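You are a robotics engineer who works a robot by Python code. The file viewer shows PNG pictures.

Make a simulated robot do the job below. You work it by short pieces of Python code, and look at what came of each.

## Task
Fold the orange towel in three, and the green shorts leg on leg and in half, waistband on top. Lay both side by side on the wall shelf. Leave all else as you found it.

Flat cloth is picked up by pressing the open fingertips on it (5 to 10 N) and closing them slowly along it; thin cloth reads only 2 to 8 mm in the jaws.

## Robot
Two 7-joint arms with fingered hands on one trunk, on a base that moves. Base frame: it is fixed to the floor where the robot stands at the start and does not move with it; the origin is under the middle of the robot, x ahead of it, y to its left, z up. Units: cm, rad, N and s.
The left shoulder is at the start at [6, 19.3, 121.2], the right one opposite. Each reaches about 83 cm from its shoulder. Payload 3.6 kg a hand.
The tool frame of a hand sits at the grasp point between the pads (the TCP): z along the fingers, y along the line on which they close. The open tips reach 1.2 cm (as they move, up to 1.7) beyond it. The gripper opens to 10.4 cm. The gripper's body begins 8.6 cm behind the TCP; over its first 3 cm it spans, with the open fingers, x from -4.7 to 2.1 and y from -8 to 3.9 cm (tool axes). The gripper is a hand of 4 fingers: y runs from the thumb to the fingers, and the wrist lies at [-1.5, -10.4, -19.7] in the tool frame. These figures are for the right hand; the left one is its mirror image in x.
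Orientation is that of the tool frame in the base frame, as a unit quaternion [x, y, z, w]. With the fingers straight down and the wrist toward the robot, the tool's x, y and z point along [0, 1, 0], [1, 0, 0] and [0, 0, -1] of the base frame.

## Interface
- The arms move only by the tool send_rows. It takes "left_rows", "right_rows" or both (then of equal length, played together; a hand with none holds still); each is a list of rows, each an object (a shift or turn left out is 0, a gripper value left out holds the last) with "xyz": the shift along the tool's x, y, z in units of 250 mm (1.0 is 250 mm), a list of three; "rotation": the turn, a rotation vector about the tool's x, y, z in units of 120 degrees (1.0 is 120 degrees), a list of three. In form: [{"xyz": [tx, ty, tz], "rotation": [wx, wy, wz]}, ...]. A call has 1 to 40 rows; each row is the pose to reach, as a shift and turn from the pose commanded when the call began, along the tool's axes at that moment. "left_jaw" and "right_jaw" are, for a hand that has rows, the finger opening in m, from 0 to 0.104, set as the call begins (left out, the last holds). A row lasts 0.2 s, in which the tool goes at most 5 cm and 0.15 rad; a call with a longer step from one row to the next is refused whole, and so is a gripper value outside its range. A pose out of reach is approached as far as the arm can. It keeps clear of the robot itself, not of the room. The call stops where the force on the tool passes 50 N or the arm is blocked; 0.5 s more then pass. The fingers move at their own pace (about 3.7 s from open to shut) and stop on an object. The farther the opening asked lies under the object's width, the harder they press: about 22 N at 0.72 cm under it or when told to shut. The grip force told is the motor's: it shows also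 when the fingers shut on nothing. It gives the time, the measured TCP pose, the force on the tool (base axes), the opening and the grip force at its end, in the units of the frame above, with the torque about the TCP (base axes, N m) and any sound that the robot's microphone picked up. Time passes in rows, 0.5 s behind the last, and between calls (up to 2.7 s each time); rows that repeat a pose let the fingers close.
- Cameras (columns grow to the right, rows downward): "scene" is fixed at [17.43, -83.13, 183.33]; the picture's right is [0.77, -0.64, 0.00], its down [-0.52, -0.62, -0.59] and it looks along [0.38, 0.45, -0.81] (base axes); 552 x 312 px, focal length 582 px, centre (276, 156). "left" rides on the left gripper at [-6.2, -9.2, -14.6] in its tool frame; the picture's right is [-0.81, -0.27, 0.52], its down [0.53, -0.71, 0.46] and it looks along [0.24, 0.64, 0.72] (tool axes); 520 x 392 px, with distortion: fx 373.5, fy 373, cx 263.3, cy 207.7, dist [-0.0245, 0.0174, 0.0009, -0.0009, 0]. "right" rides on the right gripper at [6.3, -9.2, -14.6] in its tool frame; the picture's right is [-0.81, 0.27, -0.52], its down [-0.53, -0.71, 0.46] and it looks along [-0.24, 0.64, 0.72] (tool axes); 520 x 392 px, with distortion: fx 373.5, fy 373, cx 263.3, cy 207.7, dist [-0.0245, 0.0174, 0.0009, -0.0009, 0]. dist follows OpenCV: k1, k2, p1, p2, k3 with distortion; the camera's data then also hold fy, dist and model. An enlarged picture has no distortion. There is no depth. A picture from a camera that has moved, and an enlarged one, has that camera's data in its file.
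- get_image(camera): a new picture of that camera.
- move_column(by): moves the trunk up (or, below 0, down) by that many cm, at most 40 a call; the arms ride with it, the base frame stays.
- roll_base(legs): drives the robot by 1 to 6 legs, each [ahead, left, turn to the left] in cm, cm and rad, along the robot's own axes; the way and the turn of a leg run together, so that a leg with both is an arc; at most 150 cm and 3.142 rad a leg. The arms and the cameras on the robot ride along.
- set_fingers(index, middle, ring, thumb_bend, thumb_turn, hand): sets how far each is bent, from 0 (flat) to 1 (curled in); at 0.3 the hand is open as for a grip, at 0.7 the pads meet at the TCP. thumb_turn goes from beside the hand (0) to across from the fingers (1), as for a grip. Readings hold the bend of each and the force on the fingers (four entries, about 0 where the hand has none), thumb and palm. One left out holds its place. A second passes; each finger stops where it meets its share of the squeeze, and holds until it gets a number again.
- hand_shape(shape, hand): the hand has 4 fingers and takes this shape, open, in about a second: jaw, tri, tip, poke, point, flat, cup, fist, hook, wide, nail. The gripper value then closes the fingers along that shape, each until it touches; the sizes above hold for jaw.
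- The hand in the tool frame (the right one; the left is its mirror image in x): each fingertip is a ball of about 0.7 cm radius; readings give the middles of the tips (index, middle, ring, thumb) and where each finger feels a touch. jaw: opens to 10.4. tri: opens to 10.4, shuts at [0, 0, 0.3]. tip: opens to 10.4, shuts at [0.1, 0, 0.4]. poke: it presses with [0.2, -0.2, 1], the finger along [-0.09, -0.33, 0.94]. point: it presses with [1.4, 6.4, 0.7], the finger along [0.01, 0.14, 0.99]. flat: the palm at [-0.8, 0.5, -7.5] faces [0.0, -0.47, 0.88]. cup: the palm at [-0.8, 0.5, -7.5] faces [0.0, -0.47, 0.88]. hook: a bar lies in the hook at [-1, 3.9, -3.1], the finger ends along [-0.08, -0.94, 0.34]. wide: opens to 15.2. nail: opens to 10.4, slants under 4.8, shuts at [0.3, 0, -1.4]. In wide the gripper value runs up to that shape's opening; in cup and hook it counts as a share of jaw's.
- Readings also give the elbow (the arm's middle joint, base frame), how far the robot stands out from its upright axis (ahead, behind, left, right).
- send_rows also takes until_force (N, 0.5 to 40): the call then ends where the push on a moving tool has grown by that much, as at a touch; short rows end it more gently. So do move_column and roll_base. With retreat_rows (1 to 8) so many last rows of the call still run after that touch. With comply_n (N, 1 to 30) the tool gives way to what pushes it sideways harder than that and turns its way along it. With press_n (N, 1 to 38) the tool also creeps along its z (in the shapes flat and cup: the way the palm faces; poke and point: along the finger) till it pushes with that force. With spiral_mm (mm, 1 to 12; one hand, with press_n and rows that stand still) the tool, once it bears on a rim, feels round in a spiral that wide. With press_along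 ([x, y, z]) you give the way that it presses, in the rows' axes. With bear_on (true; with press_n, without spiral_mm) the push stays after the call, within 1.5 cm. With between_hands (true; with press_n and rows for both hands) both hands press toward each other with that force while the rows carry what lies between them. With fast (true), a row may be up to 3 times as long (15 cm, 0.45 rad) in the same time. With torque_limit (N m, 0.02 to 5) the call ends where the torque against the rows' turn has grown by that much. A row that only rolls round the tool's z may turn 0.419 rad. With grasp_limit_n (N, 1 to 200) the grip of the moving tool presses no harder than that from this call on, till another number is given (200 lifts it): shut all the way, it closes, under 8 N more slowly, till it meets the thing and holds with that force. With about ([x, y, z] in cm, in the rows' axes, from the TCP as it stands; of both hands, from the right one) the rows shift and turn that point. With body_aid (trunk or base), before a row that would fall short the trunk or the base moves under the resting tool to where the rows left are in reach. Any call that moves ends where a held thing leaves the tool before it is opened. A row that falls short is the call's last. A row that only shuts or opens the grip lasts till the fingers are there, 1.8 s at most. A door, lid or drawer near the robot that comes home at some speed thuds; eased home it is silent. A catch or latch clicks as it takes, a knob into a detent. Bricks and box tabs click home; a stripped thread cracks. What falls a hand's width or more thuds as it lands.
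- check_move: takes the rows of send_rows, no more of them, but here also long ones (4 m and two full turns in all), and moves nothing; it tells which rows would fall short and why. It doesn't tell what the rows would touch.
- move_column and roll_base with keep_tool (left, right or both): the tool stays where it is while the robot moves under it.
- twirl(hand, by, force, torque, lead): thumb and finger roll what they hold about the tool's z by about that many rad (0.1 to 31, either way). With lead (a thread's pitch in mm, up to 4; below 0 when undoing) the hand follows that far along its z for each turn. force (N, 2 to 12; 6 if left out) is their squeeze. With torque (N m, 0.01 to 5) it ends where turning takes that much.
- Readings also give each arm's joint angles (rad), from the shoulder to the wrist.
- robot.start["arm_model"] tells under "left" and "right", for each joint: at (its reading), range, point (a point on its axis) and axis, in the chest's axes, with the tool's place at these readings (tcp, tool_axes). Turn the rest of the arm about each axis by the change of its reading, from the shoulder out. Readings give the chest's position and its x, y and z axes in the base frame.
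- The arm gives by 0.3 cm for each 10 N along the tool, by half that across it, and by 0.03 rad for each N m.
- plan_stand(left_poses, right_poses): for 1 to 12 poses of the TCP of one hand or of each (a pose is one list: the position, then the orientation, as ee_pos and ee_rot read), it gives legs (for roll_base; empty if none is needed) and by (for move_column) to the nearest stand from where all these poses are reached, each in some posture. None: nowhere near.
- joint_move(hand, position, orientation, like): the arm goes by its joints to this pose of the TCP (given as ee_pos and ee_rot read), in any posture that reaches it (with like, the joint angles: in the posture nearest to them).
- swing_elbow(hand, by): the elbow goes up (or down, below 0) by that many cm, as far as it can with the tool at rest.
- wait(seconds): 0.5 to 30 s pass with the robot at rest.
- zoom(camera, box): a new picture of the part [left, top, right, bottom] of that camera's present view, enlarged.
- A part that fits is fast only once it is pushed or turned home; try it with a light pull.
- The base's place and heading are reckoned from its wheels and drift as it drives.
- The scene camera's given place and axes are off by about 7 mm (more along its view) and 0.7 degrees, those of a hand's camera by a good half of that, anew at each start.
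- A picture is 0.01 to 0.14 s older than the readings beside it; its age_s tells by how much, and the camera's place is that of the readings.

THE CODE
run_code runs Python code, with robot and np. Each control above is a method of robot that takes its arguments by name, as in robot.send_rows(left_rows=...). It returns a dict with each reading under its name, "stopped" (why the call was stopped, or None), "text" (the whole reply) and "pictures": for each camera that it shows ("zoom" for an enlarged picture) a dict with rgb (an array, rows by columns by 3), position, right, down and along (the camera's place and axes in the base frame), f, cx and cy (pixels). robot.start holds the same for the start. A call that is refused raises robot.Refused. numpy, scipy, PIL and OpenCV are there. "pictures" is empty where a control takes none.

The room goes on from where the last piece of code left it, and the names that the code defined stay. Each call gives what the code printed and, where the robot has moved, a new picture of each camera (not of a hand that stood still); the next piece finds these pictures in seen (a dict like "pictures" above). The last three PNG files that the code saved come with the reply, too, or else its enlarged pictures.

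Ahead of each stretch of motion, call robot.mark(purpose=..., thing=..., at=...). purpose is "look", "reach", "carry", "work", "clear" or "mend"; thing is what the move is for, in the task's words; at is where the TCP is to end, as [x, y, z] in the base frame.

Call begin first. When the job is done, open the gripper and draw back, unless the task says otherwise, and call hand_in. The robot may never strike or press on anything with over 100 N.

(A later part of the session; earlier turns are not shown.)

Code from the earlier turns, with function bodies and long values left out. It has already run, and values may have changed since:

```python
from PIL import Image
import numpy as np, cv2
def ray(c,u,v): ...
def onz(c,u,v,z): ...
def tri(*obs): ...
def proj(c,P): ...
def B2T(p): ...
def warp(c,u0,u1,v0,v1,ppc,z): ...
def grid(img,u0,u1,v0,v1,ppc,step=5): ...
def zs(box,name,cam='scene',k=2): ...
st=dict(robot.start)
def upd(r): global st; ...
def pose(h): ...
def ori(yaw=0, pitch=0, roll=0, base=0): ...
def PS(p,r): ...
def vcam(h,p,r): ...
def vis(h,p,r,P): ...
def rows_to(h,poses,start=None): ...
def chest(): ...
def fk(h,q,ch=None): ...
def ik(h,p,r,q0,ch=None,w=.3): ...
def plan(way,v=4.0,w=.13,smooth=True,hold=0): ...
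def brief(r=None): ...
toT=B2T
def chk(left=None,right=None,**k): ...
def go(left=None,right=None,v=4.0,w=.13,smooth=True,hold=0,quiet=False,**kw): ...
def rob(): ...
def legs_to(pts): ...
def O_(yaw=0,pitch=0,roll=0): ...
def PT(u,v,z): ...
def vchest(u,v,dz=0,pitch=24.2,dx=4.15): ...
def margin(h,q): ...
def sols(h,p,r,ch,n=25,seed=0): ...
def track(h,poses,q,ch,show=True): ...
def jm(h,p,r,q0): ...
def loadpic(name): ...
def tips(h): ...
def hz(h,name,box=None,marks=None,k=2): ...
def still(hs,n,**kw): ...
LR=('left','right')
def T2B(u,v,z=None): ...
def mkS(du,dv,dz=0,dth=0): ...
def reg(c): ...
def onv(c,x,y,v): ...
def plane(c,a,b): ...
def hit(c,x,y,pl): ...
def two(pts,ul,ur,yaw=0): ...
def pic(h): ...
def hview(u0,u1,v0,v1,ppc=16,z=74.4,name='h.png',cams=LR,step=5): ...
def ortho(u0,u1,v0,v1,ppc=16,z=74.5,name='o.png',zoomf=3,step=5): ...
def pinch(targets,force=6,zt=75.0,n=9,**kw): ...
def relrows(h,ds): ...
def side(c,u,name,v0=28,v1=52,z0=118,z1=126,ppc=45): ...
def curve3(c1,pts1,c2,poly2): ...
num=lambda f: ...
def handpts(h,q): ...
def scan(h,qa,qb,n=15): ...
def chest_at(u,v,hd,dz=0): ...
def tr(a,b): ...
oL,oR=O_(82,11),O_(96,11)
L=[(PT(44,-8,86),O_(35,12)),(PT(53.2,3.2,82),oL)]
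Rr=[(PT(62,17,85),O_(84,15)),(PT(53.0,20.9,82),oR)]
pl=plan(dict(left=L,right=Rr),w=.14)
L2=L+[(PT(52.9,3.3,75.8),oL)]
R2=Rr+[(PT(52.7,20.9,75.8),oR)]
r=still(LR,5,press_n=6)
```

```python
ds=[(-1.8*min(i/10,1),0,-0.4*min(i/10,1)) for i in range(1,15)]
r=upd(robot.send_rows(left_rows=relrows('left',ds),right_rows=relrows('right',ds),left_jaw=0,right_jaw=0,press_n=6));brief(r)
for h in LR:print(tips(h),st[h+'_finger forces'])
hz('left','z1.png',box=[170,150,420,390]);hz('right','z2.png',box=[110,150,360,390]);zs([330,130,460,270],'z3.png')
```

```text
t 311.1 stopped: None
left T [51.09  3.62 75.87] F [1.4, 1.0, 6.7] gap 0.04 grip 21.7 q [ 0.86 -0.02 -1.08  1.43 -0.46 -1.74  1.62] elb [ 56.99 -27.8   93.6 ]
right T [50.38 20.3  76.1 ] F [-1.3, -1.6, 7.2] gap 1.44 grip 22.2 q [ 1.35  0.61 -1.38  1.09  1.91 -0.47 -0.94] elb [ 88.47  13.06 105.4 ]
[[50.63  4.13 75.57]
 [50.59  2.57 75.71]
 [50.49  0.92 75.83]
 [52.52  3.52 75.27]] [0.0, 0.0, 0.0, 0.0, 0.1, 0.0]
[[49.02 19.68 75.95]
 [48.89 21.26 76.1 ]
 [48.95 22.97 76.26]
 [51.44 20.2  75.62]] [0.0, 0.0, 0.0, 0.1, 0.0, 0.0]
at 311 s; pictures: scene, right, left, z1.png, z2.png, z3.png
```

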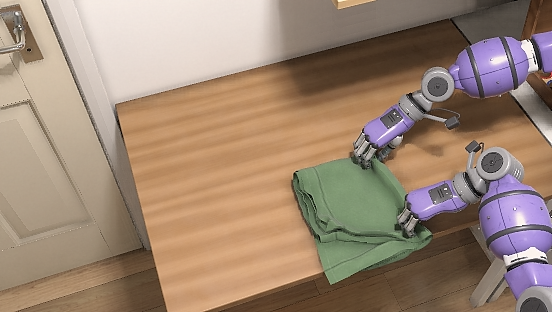

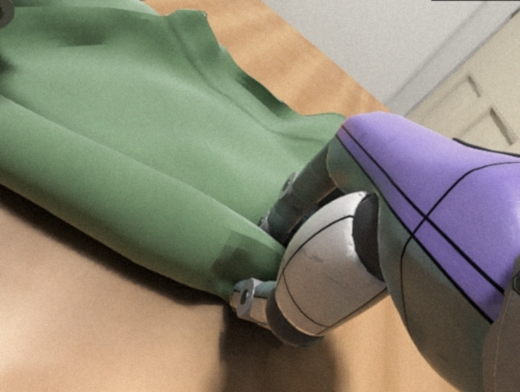

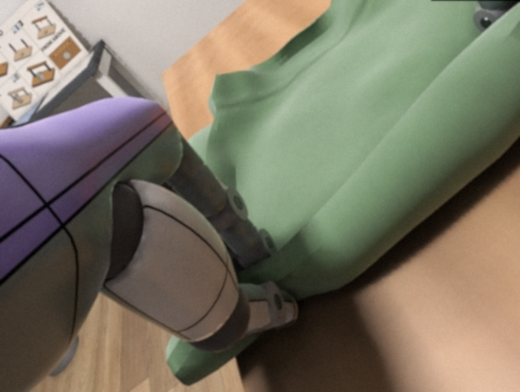

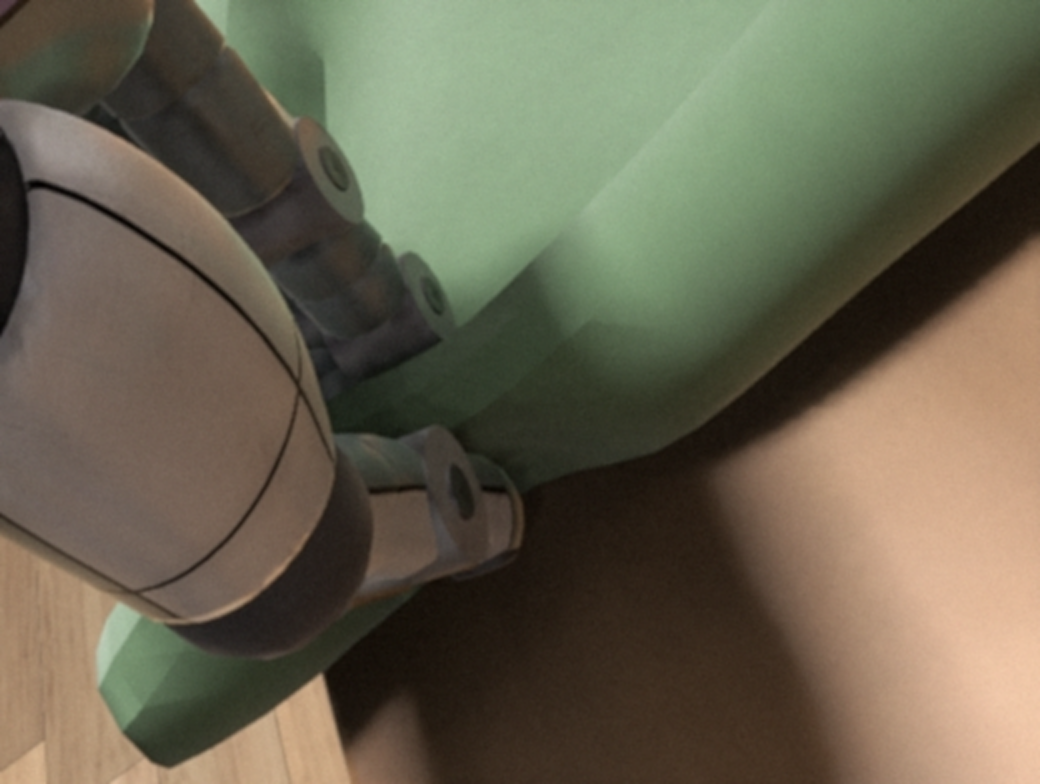

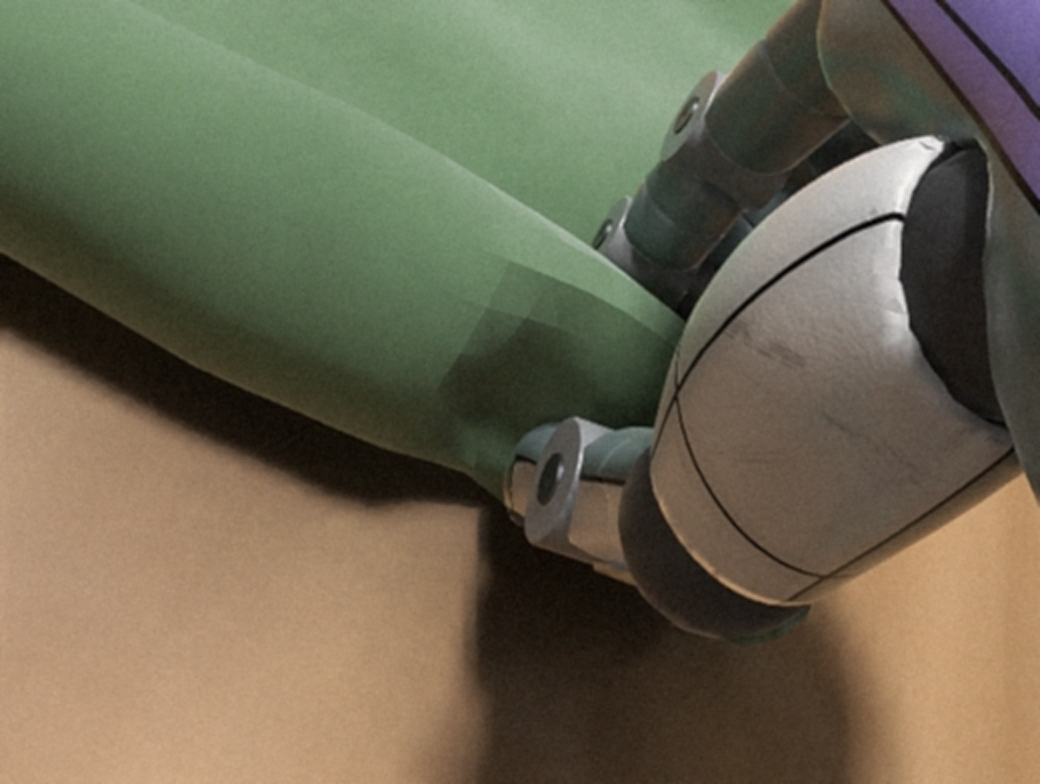

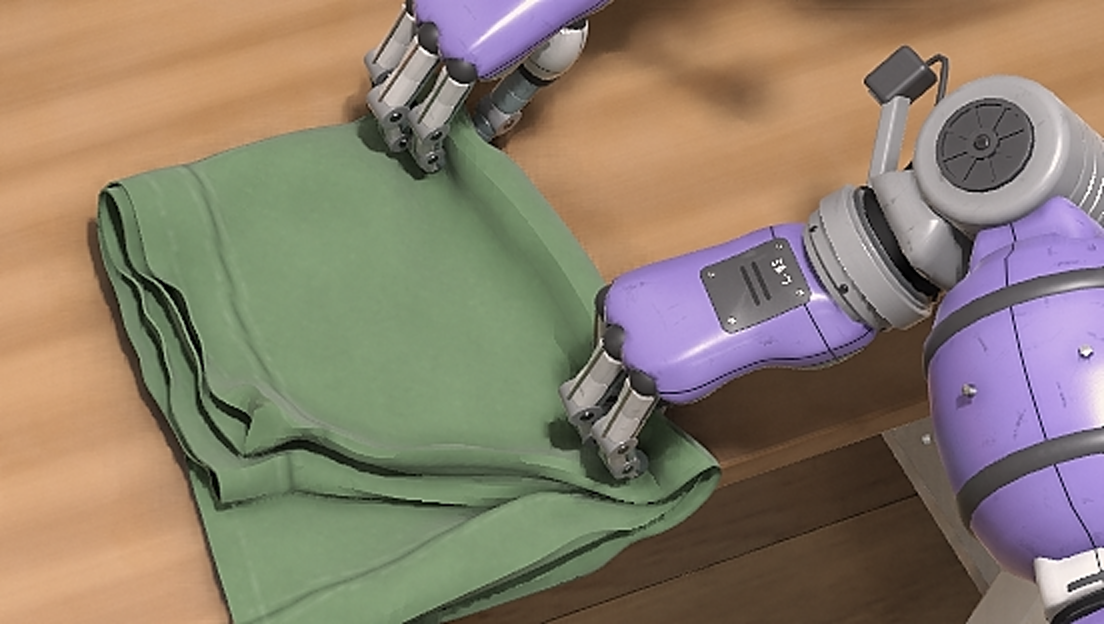

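```python
def pair(pts,sep=16.8,toe=7):
    L=[];Rr=[]
    for u,v,z,f,P in pts:
        d=np.array([np.cos(np.radians(f)),np.sin(np.radians(f))])*sep/2
        L.append((PT(u-d[0],v-d[1],z),O_(f-toe,P)));Rr.append((PT(u+d[0],v+d[1],z),O_(f+toe,P)))
    return dict(left=L,right=Rr)
W=pair([(50,12,80,91,14),(48,11.5,87,86,21),(45,8,100,68,36),(44,7,118,50,54),(43.8,8,136,44,70)])
chk(**W,v=3)
pl=plan(W,v=3)
for h in LR:track(h,pl[h][1::2],np.array(st[h+'_joint angles']),chest())
robot.mark(purpose='carry',thing='green shorts',at=PT(93,34,122.5).tolist())
W1={h:W[h][:2] for h in W}
go(**W1,v=1.6)
hz('left','z1.png',box=[150,100,520,390]);hz('right','z2.png',box=[0,100,370,390]);zs([280,100,460,290],'z3.png')
```

```text
21 rows: every row is in reach
   [49.62  3.55 81.63] e0.0 [ 0.91 -0.   -1.08  1.56 -0.51 -1.89  1.54] m0.12 elb [ 56. -27.  94.]
   [47.36  3.1  87.14] e0.0 [ 0.98  0.08 -1.11  1.73 -0.53 -1.95  1.43] m0.06 elb [ 53. -28.  95.]
   [44.85  1.84 92.48] e0.0 [ 1.03  0.22 -1.12  1.95 -0.53 -1.93  1.31] m0.08 elb [ 49. -30.  96.]
   [42.5   0.51 97.82] e0.0 [ 1.08  0.36 -1.11  2.14 -0.49 -1.87  1.21] m0.14 elb [ 45. -32.  98.]
   [4.1040e+01 1.0000e-02 1.0344e+02] e0.0 [ 1.14  0.47 -1.07  2.28 -0.44 -1.8   1.14] m0.21 elb [ 42. -34. 100.]
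   [3.976e+01 4.000e-02 1.093e+02] e0.0 [ 1.21  0.55 -0.99  2.37 -0.34 -1.7   1.09] m0.14 elb [ 40. -35. 103.]
   [ 38.83   0.37 115.25] e0.0 [ 1.3   0.62 -0.91  2.41 -0.22 -1.58  1.05] m0.10 elb [ 38. -36. 105.]
   [ 38.43   0.81 121.16] e0.0 [ 1.39  0.65 -0.83  2.41 -0.13 -1.5   1.01] m0.10 elb [ 37. -36. 108.]
   [ 38.14   1.31 127.08] e0.0 [ 1.49  0.64 -0.78  2.38 -0.06 -1.45  0.97] m0.14 elb [ 36. -35. 110.]
   [ 37.88   1.87 133.02] e0.0 [ 1.6   0.62 -0.73  2.31  0.   -1.38  0.94] m0.20 elb [ 35. -34. 113.]
   [49.6 20.3 81.6] e0.0 [ 1.42  0.7  -1.38  1.25  1.89 -0.47 -0.85] m0.97 elb [ 90.  14. 108.]
   [48.56 19.87 87.14] e0.0 [ 1.5   0.79 -1.44  1.43  1.76 -0.34 -0.58] m1.08 elb [ 92.  16. 110.]
   [48.04 18.43 92.48] e0.0 [ 1.28  0.82 -1.08  1.68  1.04 -0.43  0.06] m0.83 elb [ 95.  14. 107.]
   [48.03 16.35 97.82] e0.0 [ 1.07  0.77 -0.79  1.92  0.61 -0.61  0.4 ] m0.59 elb [ 96.  12. 103.]
   [ 48.41  15.14 103.44] e0.0 [ 1.    0.7  -0.65  2.1   0.37 -0.79  0.57] m0.42 elb [ 95.  10. 102.]
   [ 48.9   14.13 109.3 ] e0.0 [ 1.    0.63 -0.58  2.23  0.2  -0.96  0.66] m0.28 elb [ 93.  10. 101.]
   [ 49.3   13.5  115.25] e0.0 [ 1.07  0.54 -0.56  2.32  0.07 -1.14  0.7 ] m0.19 elb [ 90.  10. 101.]
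   [ 49.47  13.46 121.16] e0.0 [ 1.18  0.47 -0.56  2.34  0.   -1.25  0.7 ] m0.17 elb [ 87.  11. 102.]
   [ 49.63  13.55 127.08] e0.0 [ 1.31  0.42 -0.54  2.33 -0.02 -1.31  0.68] m0.18 elb [ 84.  12. 105.]
   [ 49.78  13.71 133.02] e0.0 [ 1.44  0.38 -0.53  2.29 -0.04 -1.35  0.66] m0.22 elb [ 81.  12. 108.]
t 313.4 stopped: None
left T [47.26  3.05 86.68] F [0.8, 0.3, -1.2] gap 0.0 grip 21.7 q [ 0.97  0.08 -1.1   1.72 -0.53 -1.94  1.42] elb [ 52.81 -27.74  95.1 ]
right T [48.65 19.96 86.61] F [-0.4, -0.2, -0.7] gap 0.8 grip 21.7 q [ 1.5   0.78 -1.45  1.43  1.76 -0.34 -0.59] elb [ 92.09  15.68 110.1 ]
at 313 s; pictures: scene, right, left, z1.png, z2.png, z3.png
```

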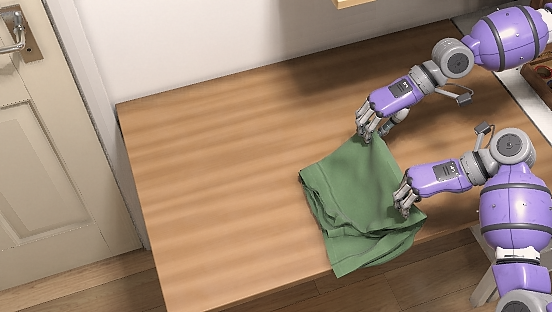

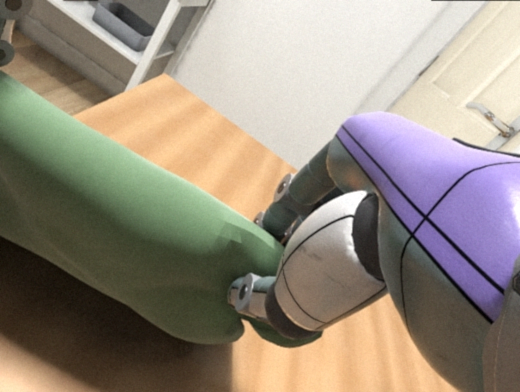

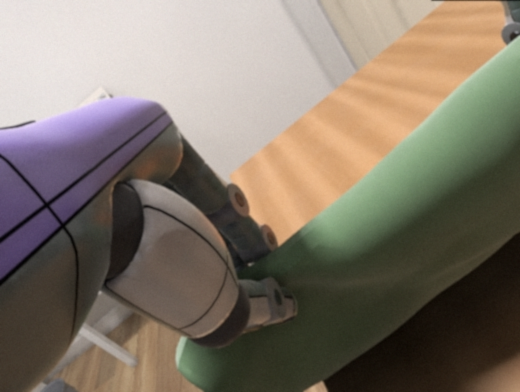

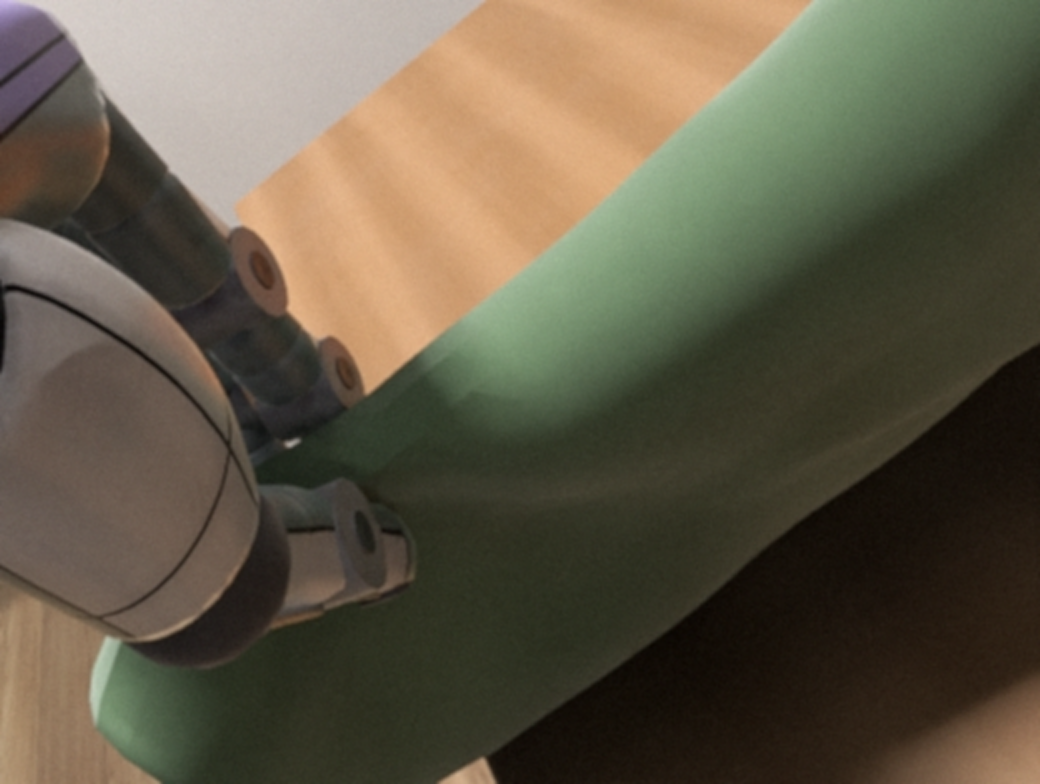

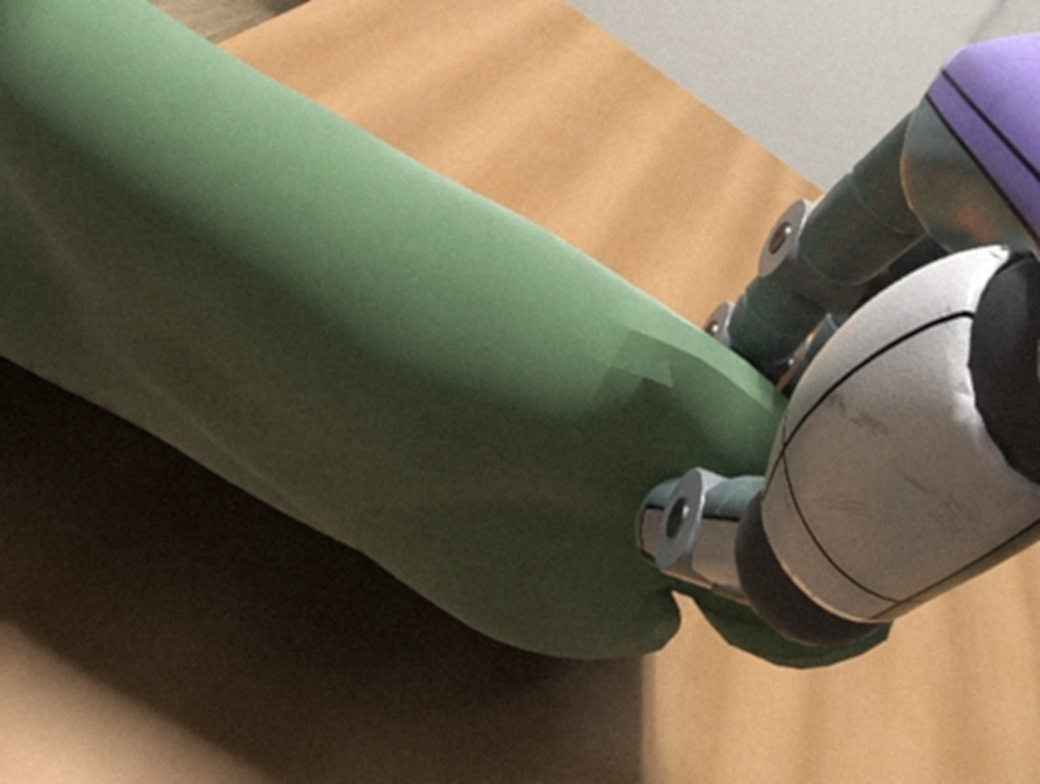

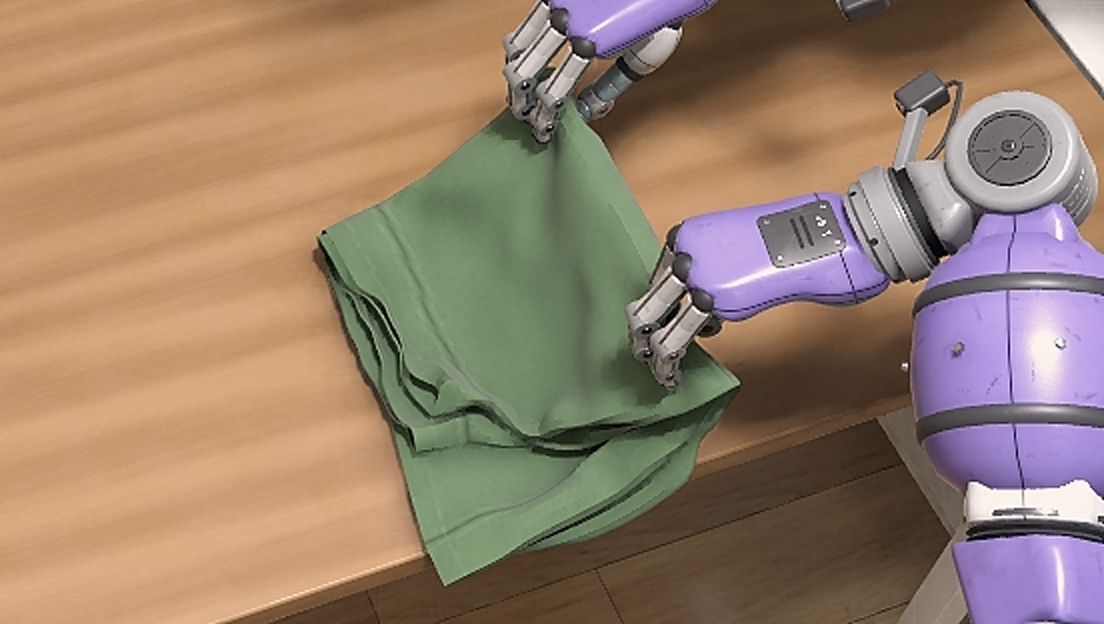

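```python
W=pair([(45.5,10,96,77,31),(44,8,106,61,43)],sep=17)
if chk(**W,v=2.2):go(**W,v=2.2)
zs([260,20,500,260],'z3.png')
```

```text
10 rows: every row is in reach
t 316.0 stopped: None
left T [ 40.     0.52 105.96] F [1.5, 1.0, -1.0] gap 0.0 grip 22.3 q [ 1.02  0.42 -0.88  2.31 -0.48 -1.64  0.95] elb [ 44.4  -34.69  97.9 ]
right T [ 48.06  15.41 105.96] F [-1.0, -1.1, -1.1] gap 0.76 grip 22.1 q [ 1.13  0.78 -0.8   2.14  0.19 -0.81  0.86] elb [ 95.54  12.69 104.5 ]
at 316 s; pictures: scene, right, left, z3.png
```

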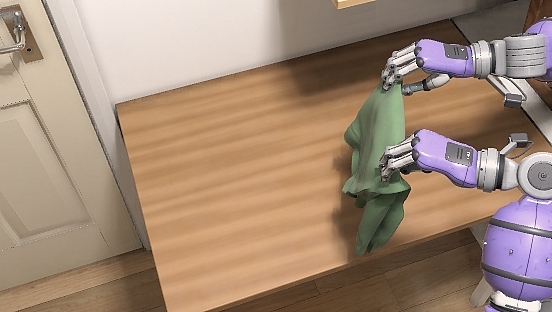

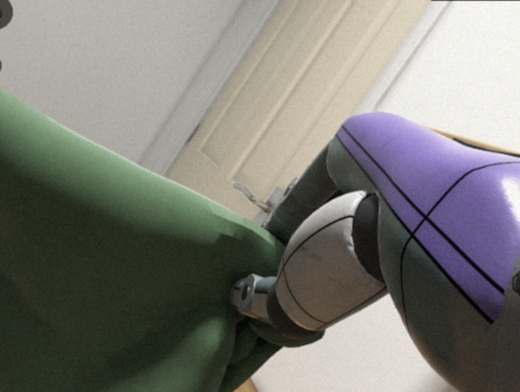

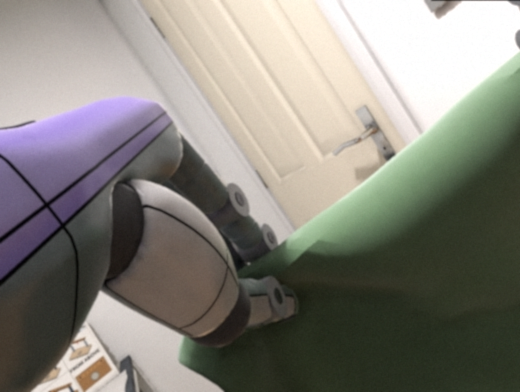

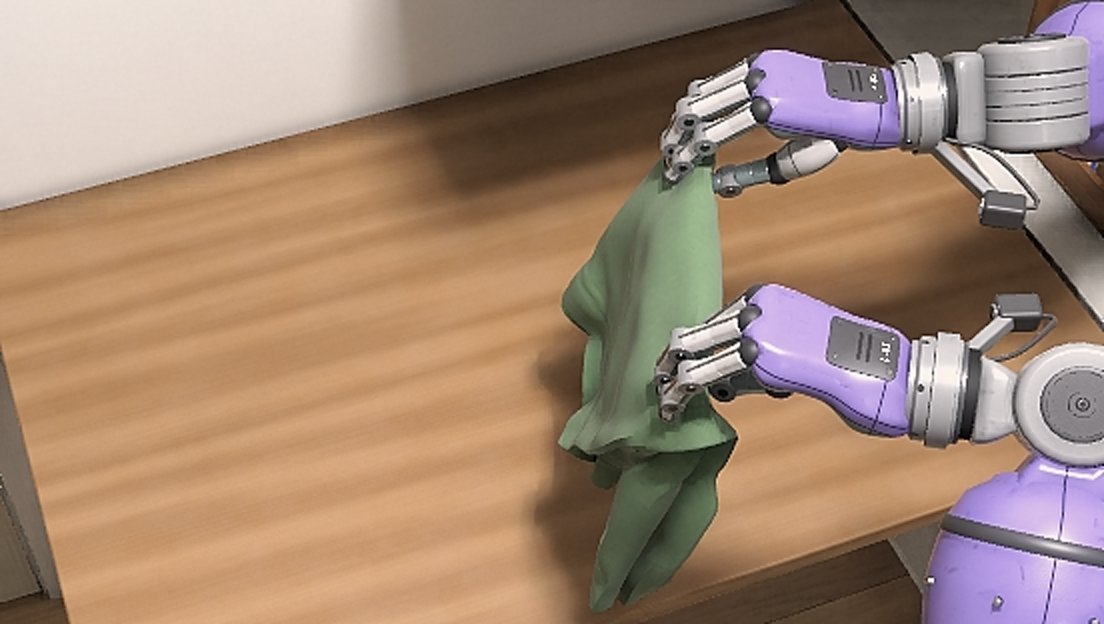

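```python
W=pair([(44,7.5,120,50,57),(44.5,7.5,138,44,72)],sep=17)
if chk(**W,v=3):
    go(**W,v=3)
    ca=reg(zs([340,0,552,200],'z1.png'));pa=pose('left')[0].copy()
    r=upd(robot.move_column(by=9));brief(r);print(st['trunk travel left (down, up)'],toT(chest()[0]))
    cb=reg(zs([340,0,552,200],'z2.png'));pb=pose('left')[0].copy()
```

```text
11 rows: every row is in reach
t 320.4 stopped: None
left T [ 38.45   1.64 138.  ] F [1.4, 1.6, -0.5] gap 0.0 grip 21.5 q [ 1.59  0.47 -0.56  2.28  0.01 -1.36  0.74] elb [ 36.67 -29.66 112.2 ]
right T [ 50.5   13.54 138.08] F [-1.6, -0.9, -0.8] gap 0.76 grip 22.4 q [ 1.65  0.49 -0.64  2.26  0.   -1.37  0.83] elb [ 82.95  15.29 113.7 ]
t 322.6 stopped: None
left T [ 38.32   1.78 146.81] F [1.0, 0.4, 0.0] gap 0.0 grip 21.9 q [ 1.14  0.18 -0.34  2.1  -0.06 -1.15  0.41] elb [ 45.88 -27.75 116.6 ]
right T [ 50.31  13.74 146.81] F [-1.7, -1.0, -0.9] gap 0.76 grip 21.9 q [ 1.16  0.18 -0.38  2.08 -0.08 -1.16  0.45] elb [ 80.23   5.64 117.1 ]
[-53.2, 0.4] [ 83.57 -32.24 131.25]
at 323 s; pictures: scene, right, left, z1.png, z2.png
```

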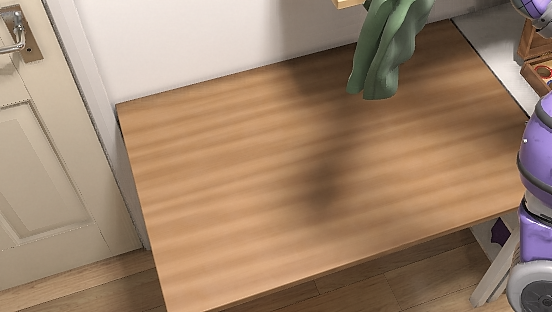

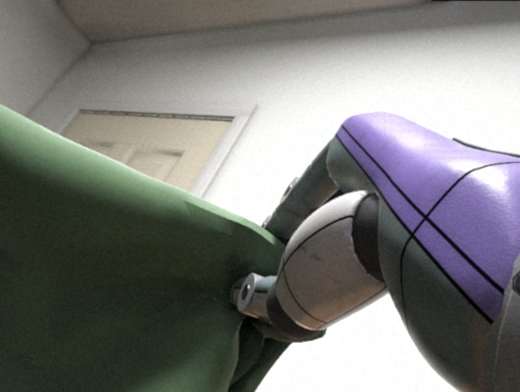

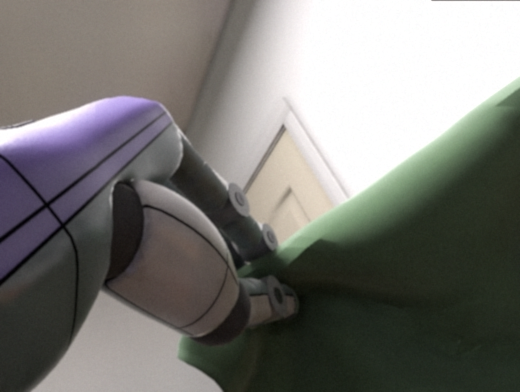

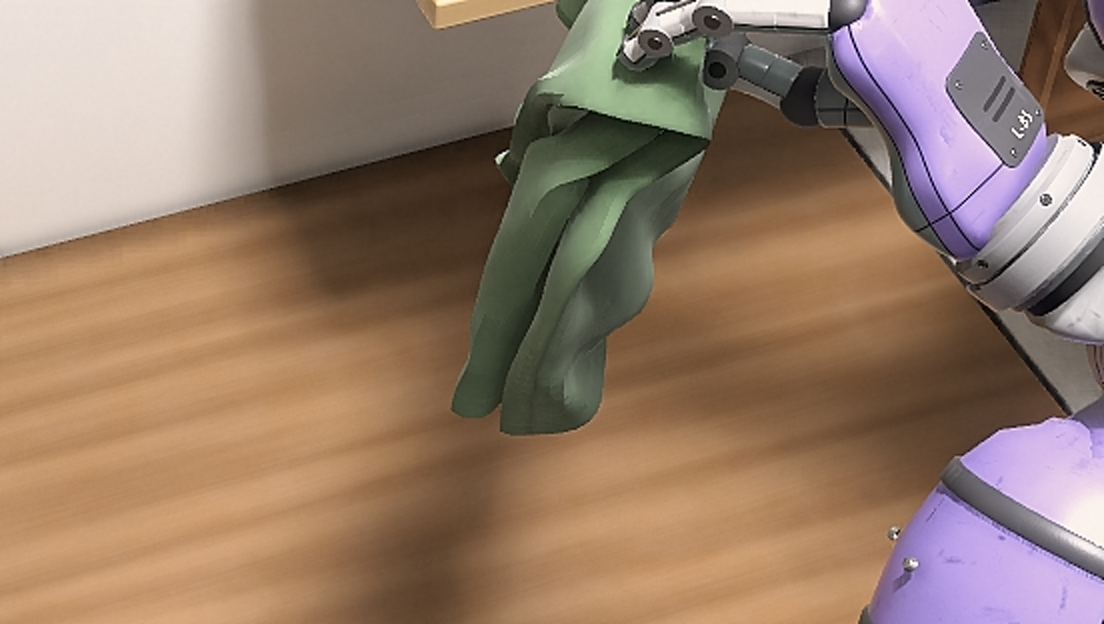

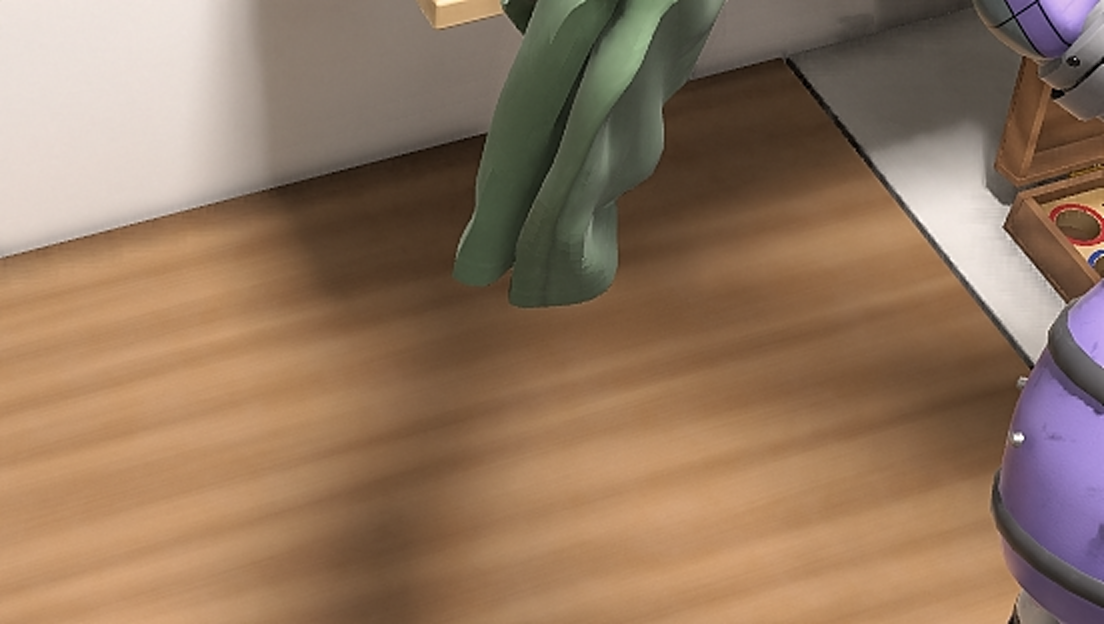

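```python
ca2=dict(ca,position=ca['position']+(pb-pa))
for a,b in[((452,410),(453,275)),((500,432),(509,303)),((598,412),(612,288)),((648,300),(658,165))]:
    X,e=tri((ca2,a[0]/2,a[1]/2),(cb,b[0]/2,b[1]/2));print(toT(X),e)
print(toT(pb))
for stand in[(91,-27,90),(93,-27,90)]:
    ch=chest_at(*stand);print(stand)
    W=pair([(94,28,147,0,72),(94,45,147.5,0,78),(94,54,146,0,80),(94,48,137,0,70),(94,40,128,0,56),(94,34,122.5,0,45),(94,20,126,0,45)],sep=17)
    for h in LR:track(h,W[h],np.array(st[h+'_joint angles']),ch)
```

```text
[ 30.47   0.67 127.9 ] [0.3, 0.3]
[ 33.25   0.63 125.3 ] [0.22, 0.22]
[ 39.59   2.23 122.2 ] [0.28, 0.28]
[ 42.79   5.12 126.2 ] [0.47, 0.47]
[ 38.32   1.78 146.81]
(91, -27, 90)
   [ 85.5  28.  147. ] e0.0 [ 1.16  0.1  -0.4   2.05 -0.15 -1.15  0.43] m0.46 elb [ 70.   2. 117.]
   [ 85.5  45.  147.5] e0.0 [ 1.34 -0.   -0.33  1.24 -0.29 -0.46  0.54] m0.40 elb [ 73.   4. 122.]
   [ 85.5  54.  146. ] e0.5 [ 1.75 -0.18  0.24  0.2  -0.2   0.23 -0.05] m0.16 elb [ 77.   4. 135.]
   [ 85.5  48.  137. ] e0.0 [ 1.2  -0.23  0.03  1.15 -0.05 -0.35 -0.1 ] m0.17 elb [ 79.   2. 119.]
   [ 85.5  40.  128. ] e0.0 [ 0.9  -0.28 -0.01  1.63 -0.1  -0.77 -0.13] m0.12 elb [ 81.  -4. 111.]
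   [ 85.5  34.  122.5] e0.0 [ 0.74 -0.32 -0.05  1.86 -0.15 -1.05 -0.15] m0.08 elb [ 82.  -7. 108.]
   [ 85.5  20.  126. ] e0.0 [ 0.56 -0.38 -0.23  2.4  -0.28 -1.43 -0.17] m0.02 elb [ 84. -12. 106.]
   [102.5  28.  147. ] e0.0 [ 1.14  0.26 -0.31  2.1   0.02 -1.13  0.43] m0.42 elb [118.   1. 117.]
   [102.5  45.  147.5] e0.0 [ 1.33  0.13 -0.31  1.29 -0.09 -0.44  0.44] m0.53 elb [114.   4. 122.]
   [102.5  54.  146. ] e0.0 [ 1.68 -0.04 -0.11  0.35 -0.1   0.16  0.23] m0.32 elb [109.   5. 133.]
   [102.5  48.  137. ] e0.0 [ 1.2   0.05 -0.21  1.2  -0.   -0.38  0.21] m0.45 elb [111.   2. 118.]
   [102.5  40.  128. ] e0.0 [ 0.92  0.11 -0.23  1.67  0.03 -0.8   0.22] m0.51 elb [113.  -2. 111.]
   [102.5  34.  122.5] e0.0 [ 0.79  0.14 -0.24  1.91  0.05 -1.09  0.22] m0.54 elb [114.  -5. 108.]
   [102.5  20.  126. ] e0.0 [ 0.67  0.16 -0.24  2.46  0.02 -1.52  0.25] m0.05 elb [115.  -8. 106.]
(93, -27, 90)
   [ 85.5  28.  147. ] e0.0 [ 1.15  0.15 -0.37  2.07 -0.09 -1.15  0.42] m0.44 elb [ 70.   1. 117.]
   [ 85.5  45.  147.5] e0.0 [ 1.34  0.04 -0.32  1.26 -0.22 -0.45  0.49] m0.44 elb [ 74.   4. 122.]
   [ 85.5  54.  146. ] e0.2 [ 1.75 -0.14  0.09  0.21 -0.11  0.23  0.02] m0.17 elb [ 78.   4. 135.]
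   [ 85.5  48.  137. ] e0.0 [ 1.2  -0.14 -0.04  1.17 -0.03 -0.37 -0.01] m0.26 elb [ 78.   2. 118.]
   [ 85.5  40.  128. ] e0.0 [ 0.9  -0.16 -0.08  1.64 -0.05 -0.79 -0.02] m0.24 elb [ 79.  -3. 111.]
   [ 85.5  34.  122.5] e0.0 [ 0.75 -0.17 -0.1   1.88 -0.08 -1.08 -0.03] m0.23 elb [ 80.  -6. 108.]
   [ 85.5  20.  126. ] e0.0 [ 0.6  -0.22 -0.22  2.43 -0.18 -1.48 -0.06] m0.09 elb [ 81. -10. 105.]
   [102.5  28.  147. ] e0.0 [ 1.15  0.22 -0.35  2.08 -0.04 -1.14  0.44] m0.43 elb [118.   1. 117.]
   [102.5  45.  147.5] e0.0 [ 1.33  0.09 -0.33  1.28 -0.17 -0.45  0.49] m0.49 elb [114.   4. 122.]
   [102.5  54.  146. ] e0.0 [ 1.71 -0.1   0.    0.27 -0.11  0.19  0.12] m0.24 elb [109.   5. 134.]
   [102.5  48.  137. ] e0.0 [ 1.2  -0.05 -0.12  1.19 -0.02 -0.38  0.1 ] m0.35 elb [110.   2. 118.]
   [102.5  40.  128. ] e0.0 [ 0.91 -0.03 -0.15  1.66 -0.02 -0.8   0.09] m0.37 elb [111.  -3. 111.]
   [102.5  34.  122.5] e0.0 [ 0.77 -0.03 -0.17  1.89 -0.02 -1.09  0.09] m0.37 elb [111.  -6. 107.]
   [102.5  20.  126. ] e0.0 [ 0.64 -0.05 -0.23  2.45 -0.09 -1.52  0.08] m0.07 elb [110.  -9. 105.]
at 323 s; pictures: none, as the robot has not moved
```

```python
c=pic('scene');im=cv2.resize(c['rgb'],None,fx=2,fy=2,interpolation=cv2.INTER_CUBIC)
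u0,v0,h0=rob()
for z in(8,25):
    sq=[(u0+36.8*np.cos(h0+np.pi/4+k*np.pi/2),v0+36.8*np.sin(h0+np.pi/4+k*np.pi/2),z) for k in range(5)]
    cv2.polylines(im,[(proj(c,[T2B(*p) for p in sq])*2).astype(np.int32)],False,(255,0,0),1)
    ci=[(u0+26*np.cos(a),v0+26*np.sin(a),z) for a in np.linspace(0,2*np.pi,60)]
    cv2.polylines(im,[(proj(c,[T2B(*p) for p in ci])*2).astype(np.int32)],False,(0,255,255),1)
Image.fromarray(im).save('s.png')
print(toT(onz(c,478,305,0)))
```

```text
[92.02  2.35  0.  ]
at 326 s; pictures: s.png
```

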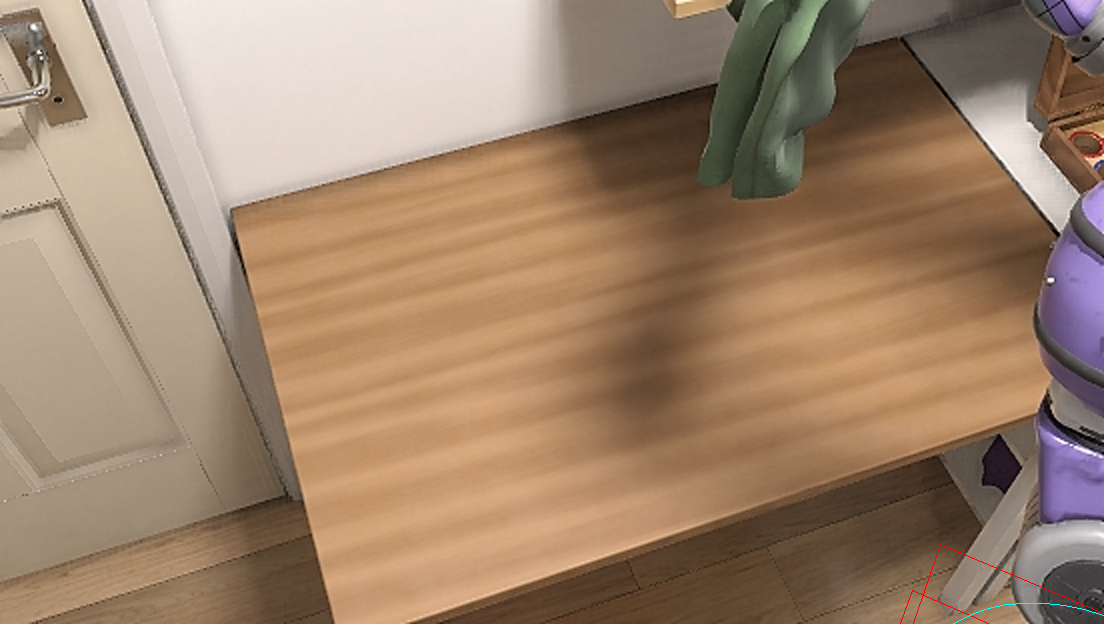

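```python
r=upd(robot.roll_base(legs=legs_to([(93,-26.7,90)])));print(r['stopped'],rob(),r['text'][:120]);brief()
```

```text
None (np.float64(93.21), np.float64(-26.88), np.float64(1.5723018381548488)) time: 328.0
left_ee_pos: [115.48, -40.78, 146.99]
left_ee_rot: [0.19, 0.785, 0.574, 0.134]
left_wrist_force: [2.2, 0.0, 
t 328.0 stopped: None
left T [ 83.98  27.74 146.99] F [2.2, 0.0, -0.6] gap 0.0 grip 21.7 q [ 1.14  0.18 -0.34  2.1  -0.06 -1.15  0.41] elb [ 68.92   1.35 116.7 ]
right T [100.93  28.03 147.  ] F [-1.5, -0.2, -0.5] gap 0.72 grip 21.7 q [ 1.16  0.18 -0.38  2.08 -0.08 -1.16  0.45] elb [116.87   1.71 117.2 ]
at 328 s; pictures: scene, right, left
```

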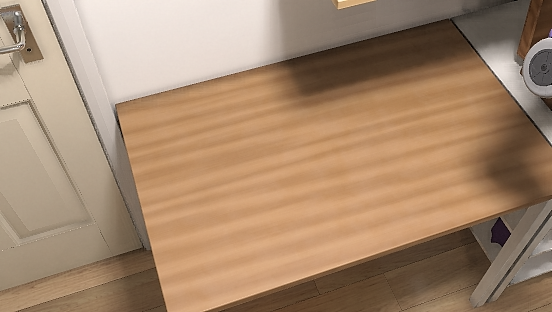

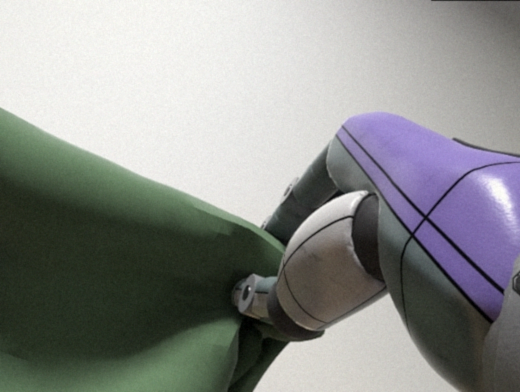

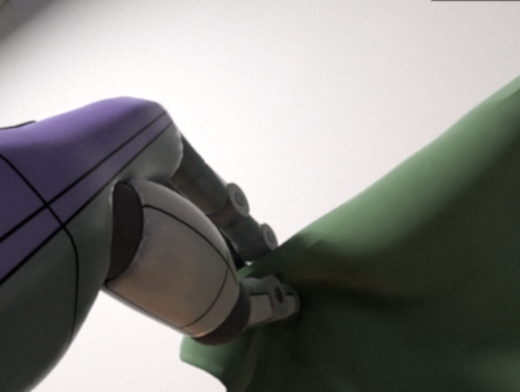

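```python
c=pic('scene');print(proj(c,[np.array(st['left_elbow'])]))
C=93.3
Wa=pair([(C,42,147.5,0,76),(C,52.3,147,0,79)],sep=17.2)
Wb=pair([(C,51,143.5,0,76),(C,45.5,138.3,0,68),(C,39.5,131.8,0,58),(C,35,126.2,0,50),(C,32.5,123.2,0,44)],sep=17.2)
ok=chk(left=Wa['left']+Wb['left'],right=Wa['right']+Wb['right'],v=2)
if ok:
    r=go(**Wa,v=2.6,hold=2)
    if not r['stopped']:
        r=go(**Wb,v=1.4,w=.06)
hz('left','z1.png',box=[120,90,520,390]);hz('right','z2.png',box=[0,90,400,390])
```

```text
[[560.06441026  73.84739083]]
28 rows: every row is in reach
t 332.2 stopped: None
left T [ 84.57  52.29 147.05] F [2.1, -0.2, -0.2] gap 0.0 grip 21.6 q [ 1.55 -0.07 -0.17  0.68 -0.61 -0.07  0.76] elb [ 76.26   5.13 129.  ]
right T [101.73  52.25 147.  ] F [-2.1, 0.2, -0.8] gap 0.72 grip 22.1 q [ 1.54 -0.05 -0.19  0.69 -0.54 -0.09  0.71] elb [110.05   5.16 128.7 ]
t 337.4 stopped: None
left T [ 84.79  32.45 123.19] F [2.6, -0.4, 1.1] gap 0.0 grip 21.9 q [ 0.97  0.43 -0.63  1.96  0.05 -1.17  0.71] elb [ 62.41  -2.97 113.1 ]
right T [101.89  32.5  123.26] F [-2.1, 0.5, 2.4] gap 0.72 grip 22.0 q [ 0.93  0.41 -0.58  1.97  0.04 -1.16  0.67] elb [123.14  -3.43 112.3 ]
at 337 s; pictures: scene, right, left, z1.png, z2.png
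```

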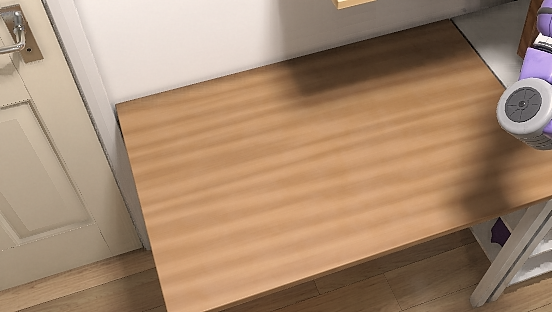

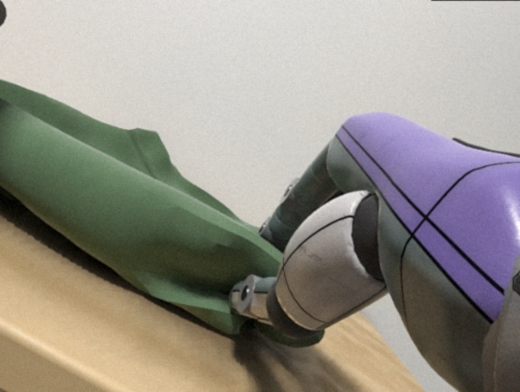

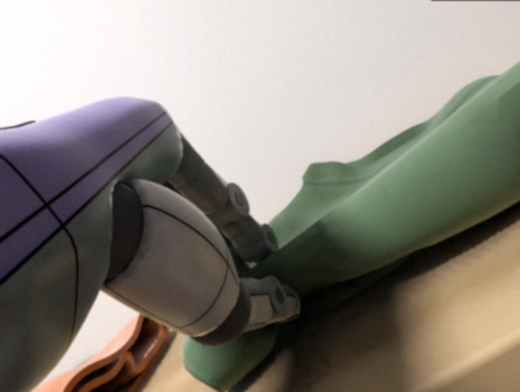

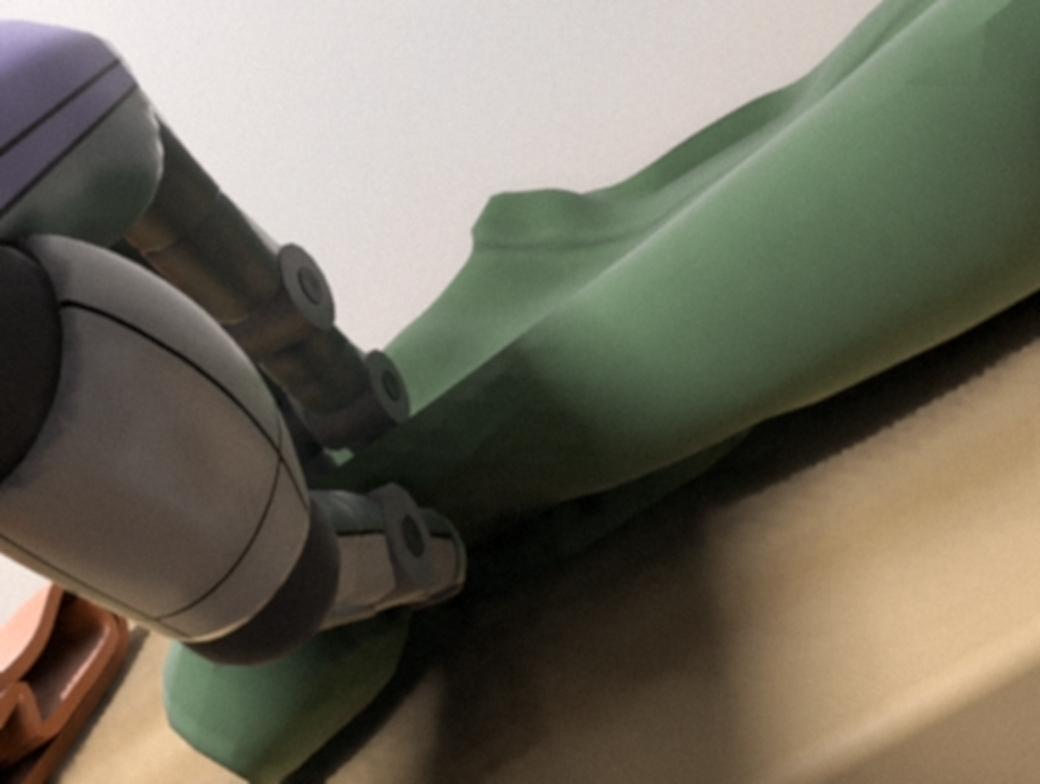

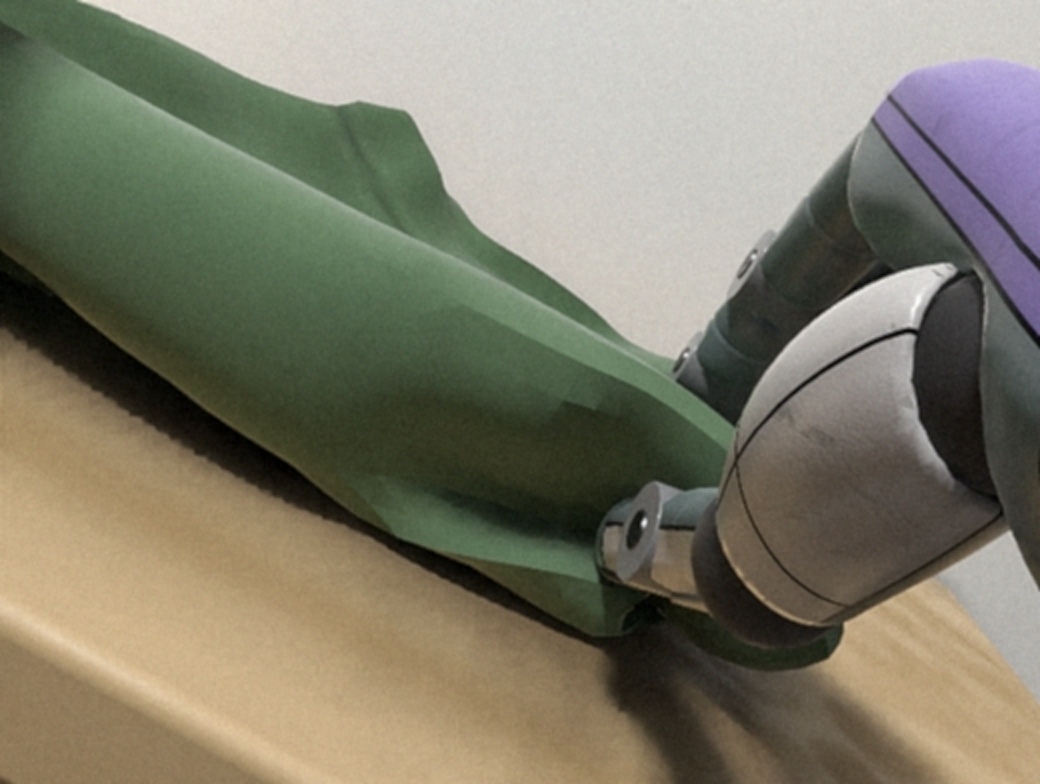

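```python
cl=hz('left','z1.png',box=[120,90,520,390]);cr=hz('right','z2.png',box=[0,90,400,390])
def t2_(a,b):
    X,e=tri((cl,a[0]/2,a[1]/2),(cr,b[0]/2,b[1]/2));return toT(X),e
print('corner',t2_((492,196),(360,100)),t2_((492,196),(407,112)),'band seam',t2_((472,240),(338,105)))
for z in(120,120.5):
    print('edge L',toT(onz(cl,1030/2,645/2,z)),toT(onz(cl,790/2,775/2,z)),'edge R',toT(onz(cr,5/2,610/2,z)),toT(onz(cr,280/2,780/2,z)))
    print('shadow L',toT(onz(cl,1030/2,345/2,z)),toT(onz(cl,730/2,505/2,z)),toT(onz(cl,330/2,775/2,z)),'R',toT(onz(cr,5/2,325/2,z)),toT(onz(cr,290/2,510/2,z)),toT(onz(cr,610/2,645/2,z)))
    print('towel',toT(onz(cl,135/2,635/2,z)),toT(onz(cl,55/2,780/2,z)),'shelf right end',toT(onz(cr,945/2,580/2,z)),toT(onz(cr,1038/2,700/2,z)))
print(toT(cl['position']),toT(cr['position']))
```

```text
corner (array([ 90.25,  44.  , 125.5 ]), [0.47, 0.47]) (array([ 90.46,  49.2 , 125.4 ]), [0.26, 0.26]) band seam (array([ 89.04,  46.97, 124.6 ]), [0.35, 0.35])
edge L [ 91.44  24.7  120.  ] [ 88.65  24.74 120.  ] edge R [ 94.9   24.97 120.  ] [ 98.23  24.74 120.  ]
shadow L [ 95.3   30.43 120.  ] [ 90.13  31.04 120.  ] [ 81.98  30.06 120.  ] R [ 91.02  30.63 120.  ] [ 96.27  30.18 120.  ] [102.34  32.12 120.  ]
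towel [ 71.54  46.44 120.  ] [ 72.32  37.56 120.  ] shelf right end [122.2   60.13 120.  ] [121.55  48.19 120.  ]
edge L [ 91.27  24.04 120.5 ] [ 88.67  24.08 120.5 ] edge R [ 95.1   24.28 120.5 ] [ 98.19  24.06 120.5 ]
shadow L [ 94.87  29.38 120.5 ] [ 90.05  29.95 120.5 ] [ 82.45  29.04 120.5 ] R [ 91.49  29.55 120.5 ] [ 96.37  29.13 120.5 ] [102.01  30.93 120.5 ]
towel [ 72.72  44.31 120.5 ] [ 73.45  36.03 120.5 ] shelf right end [120.5   56.99 120.5 ] [119.89  45.88 120.5 ]
[ 88.99  14.95 127.41] [ 97.69  15.01 127.19]
at 337 s; pictures: z1.png, z2.png
```

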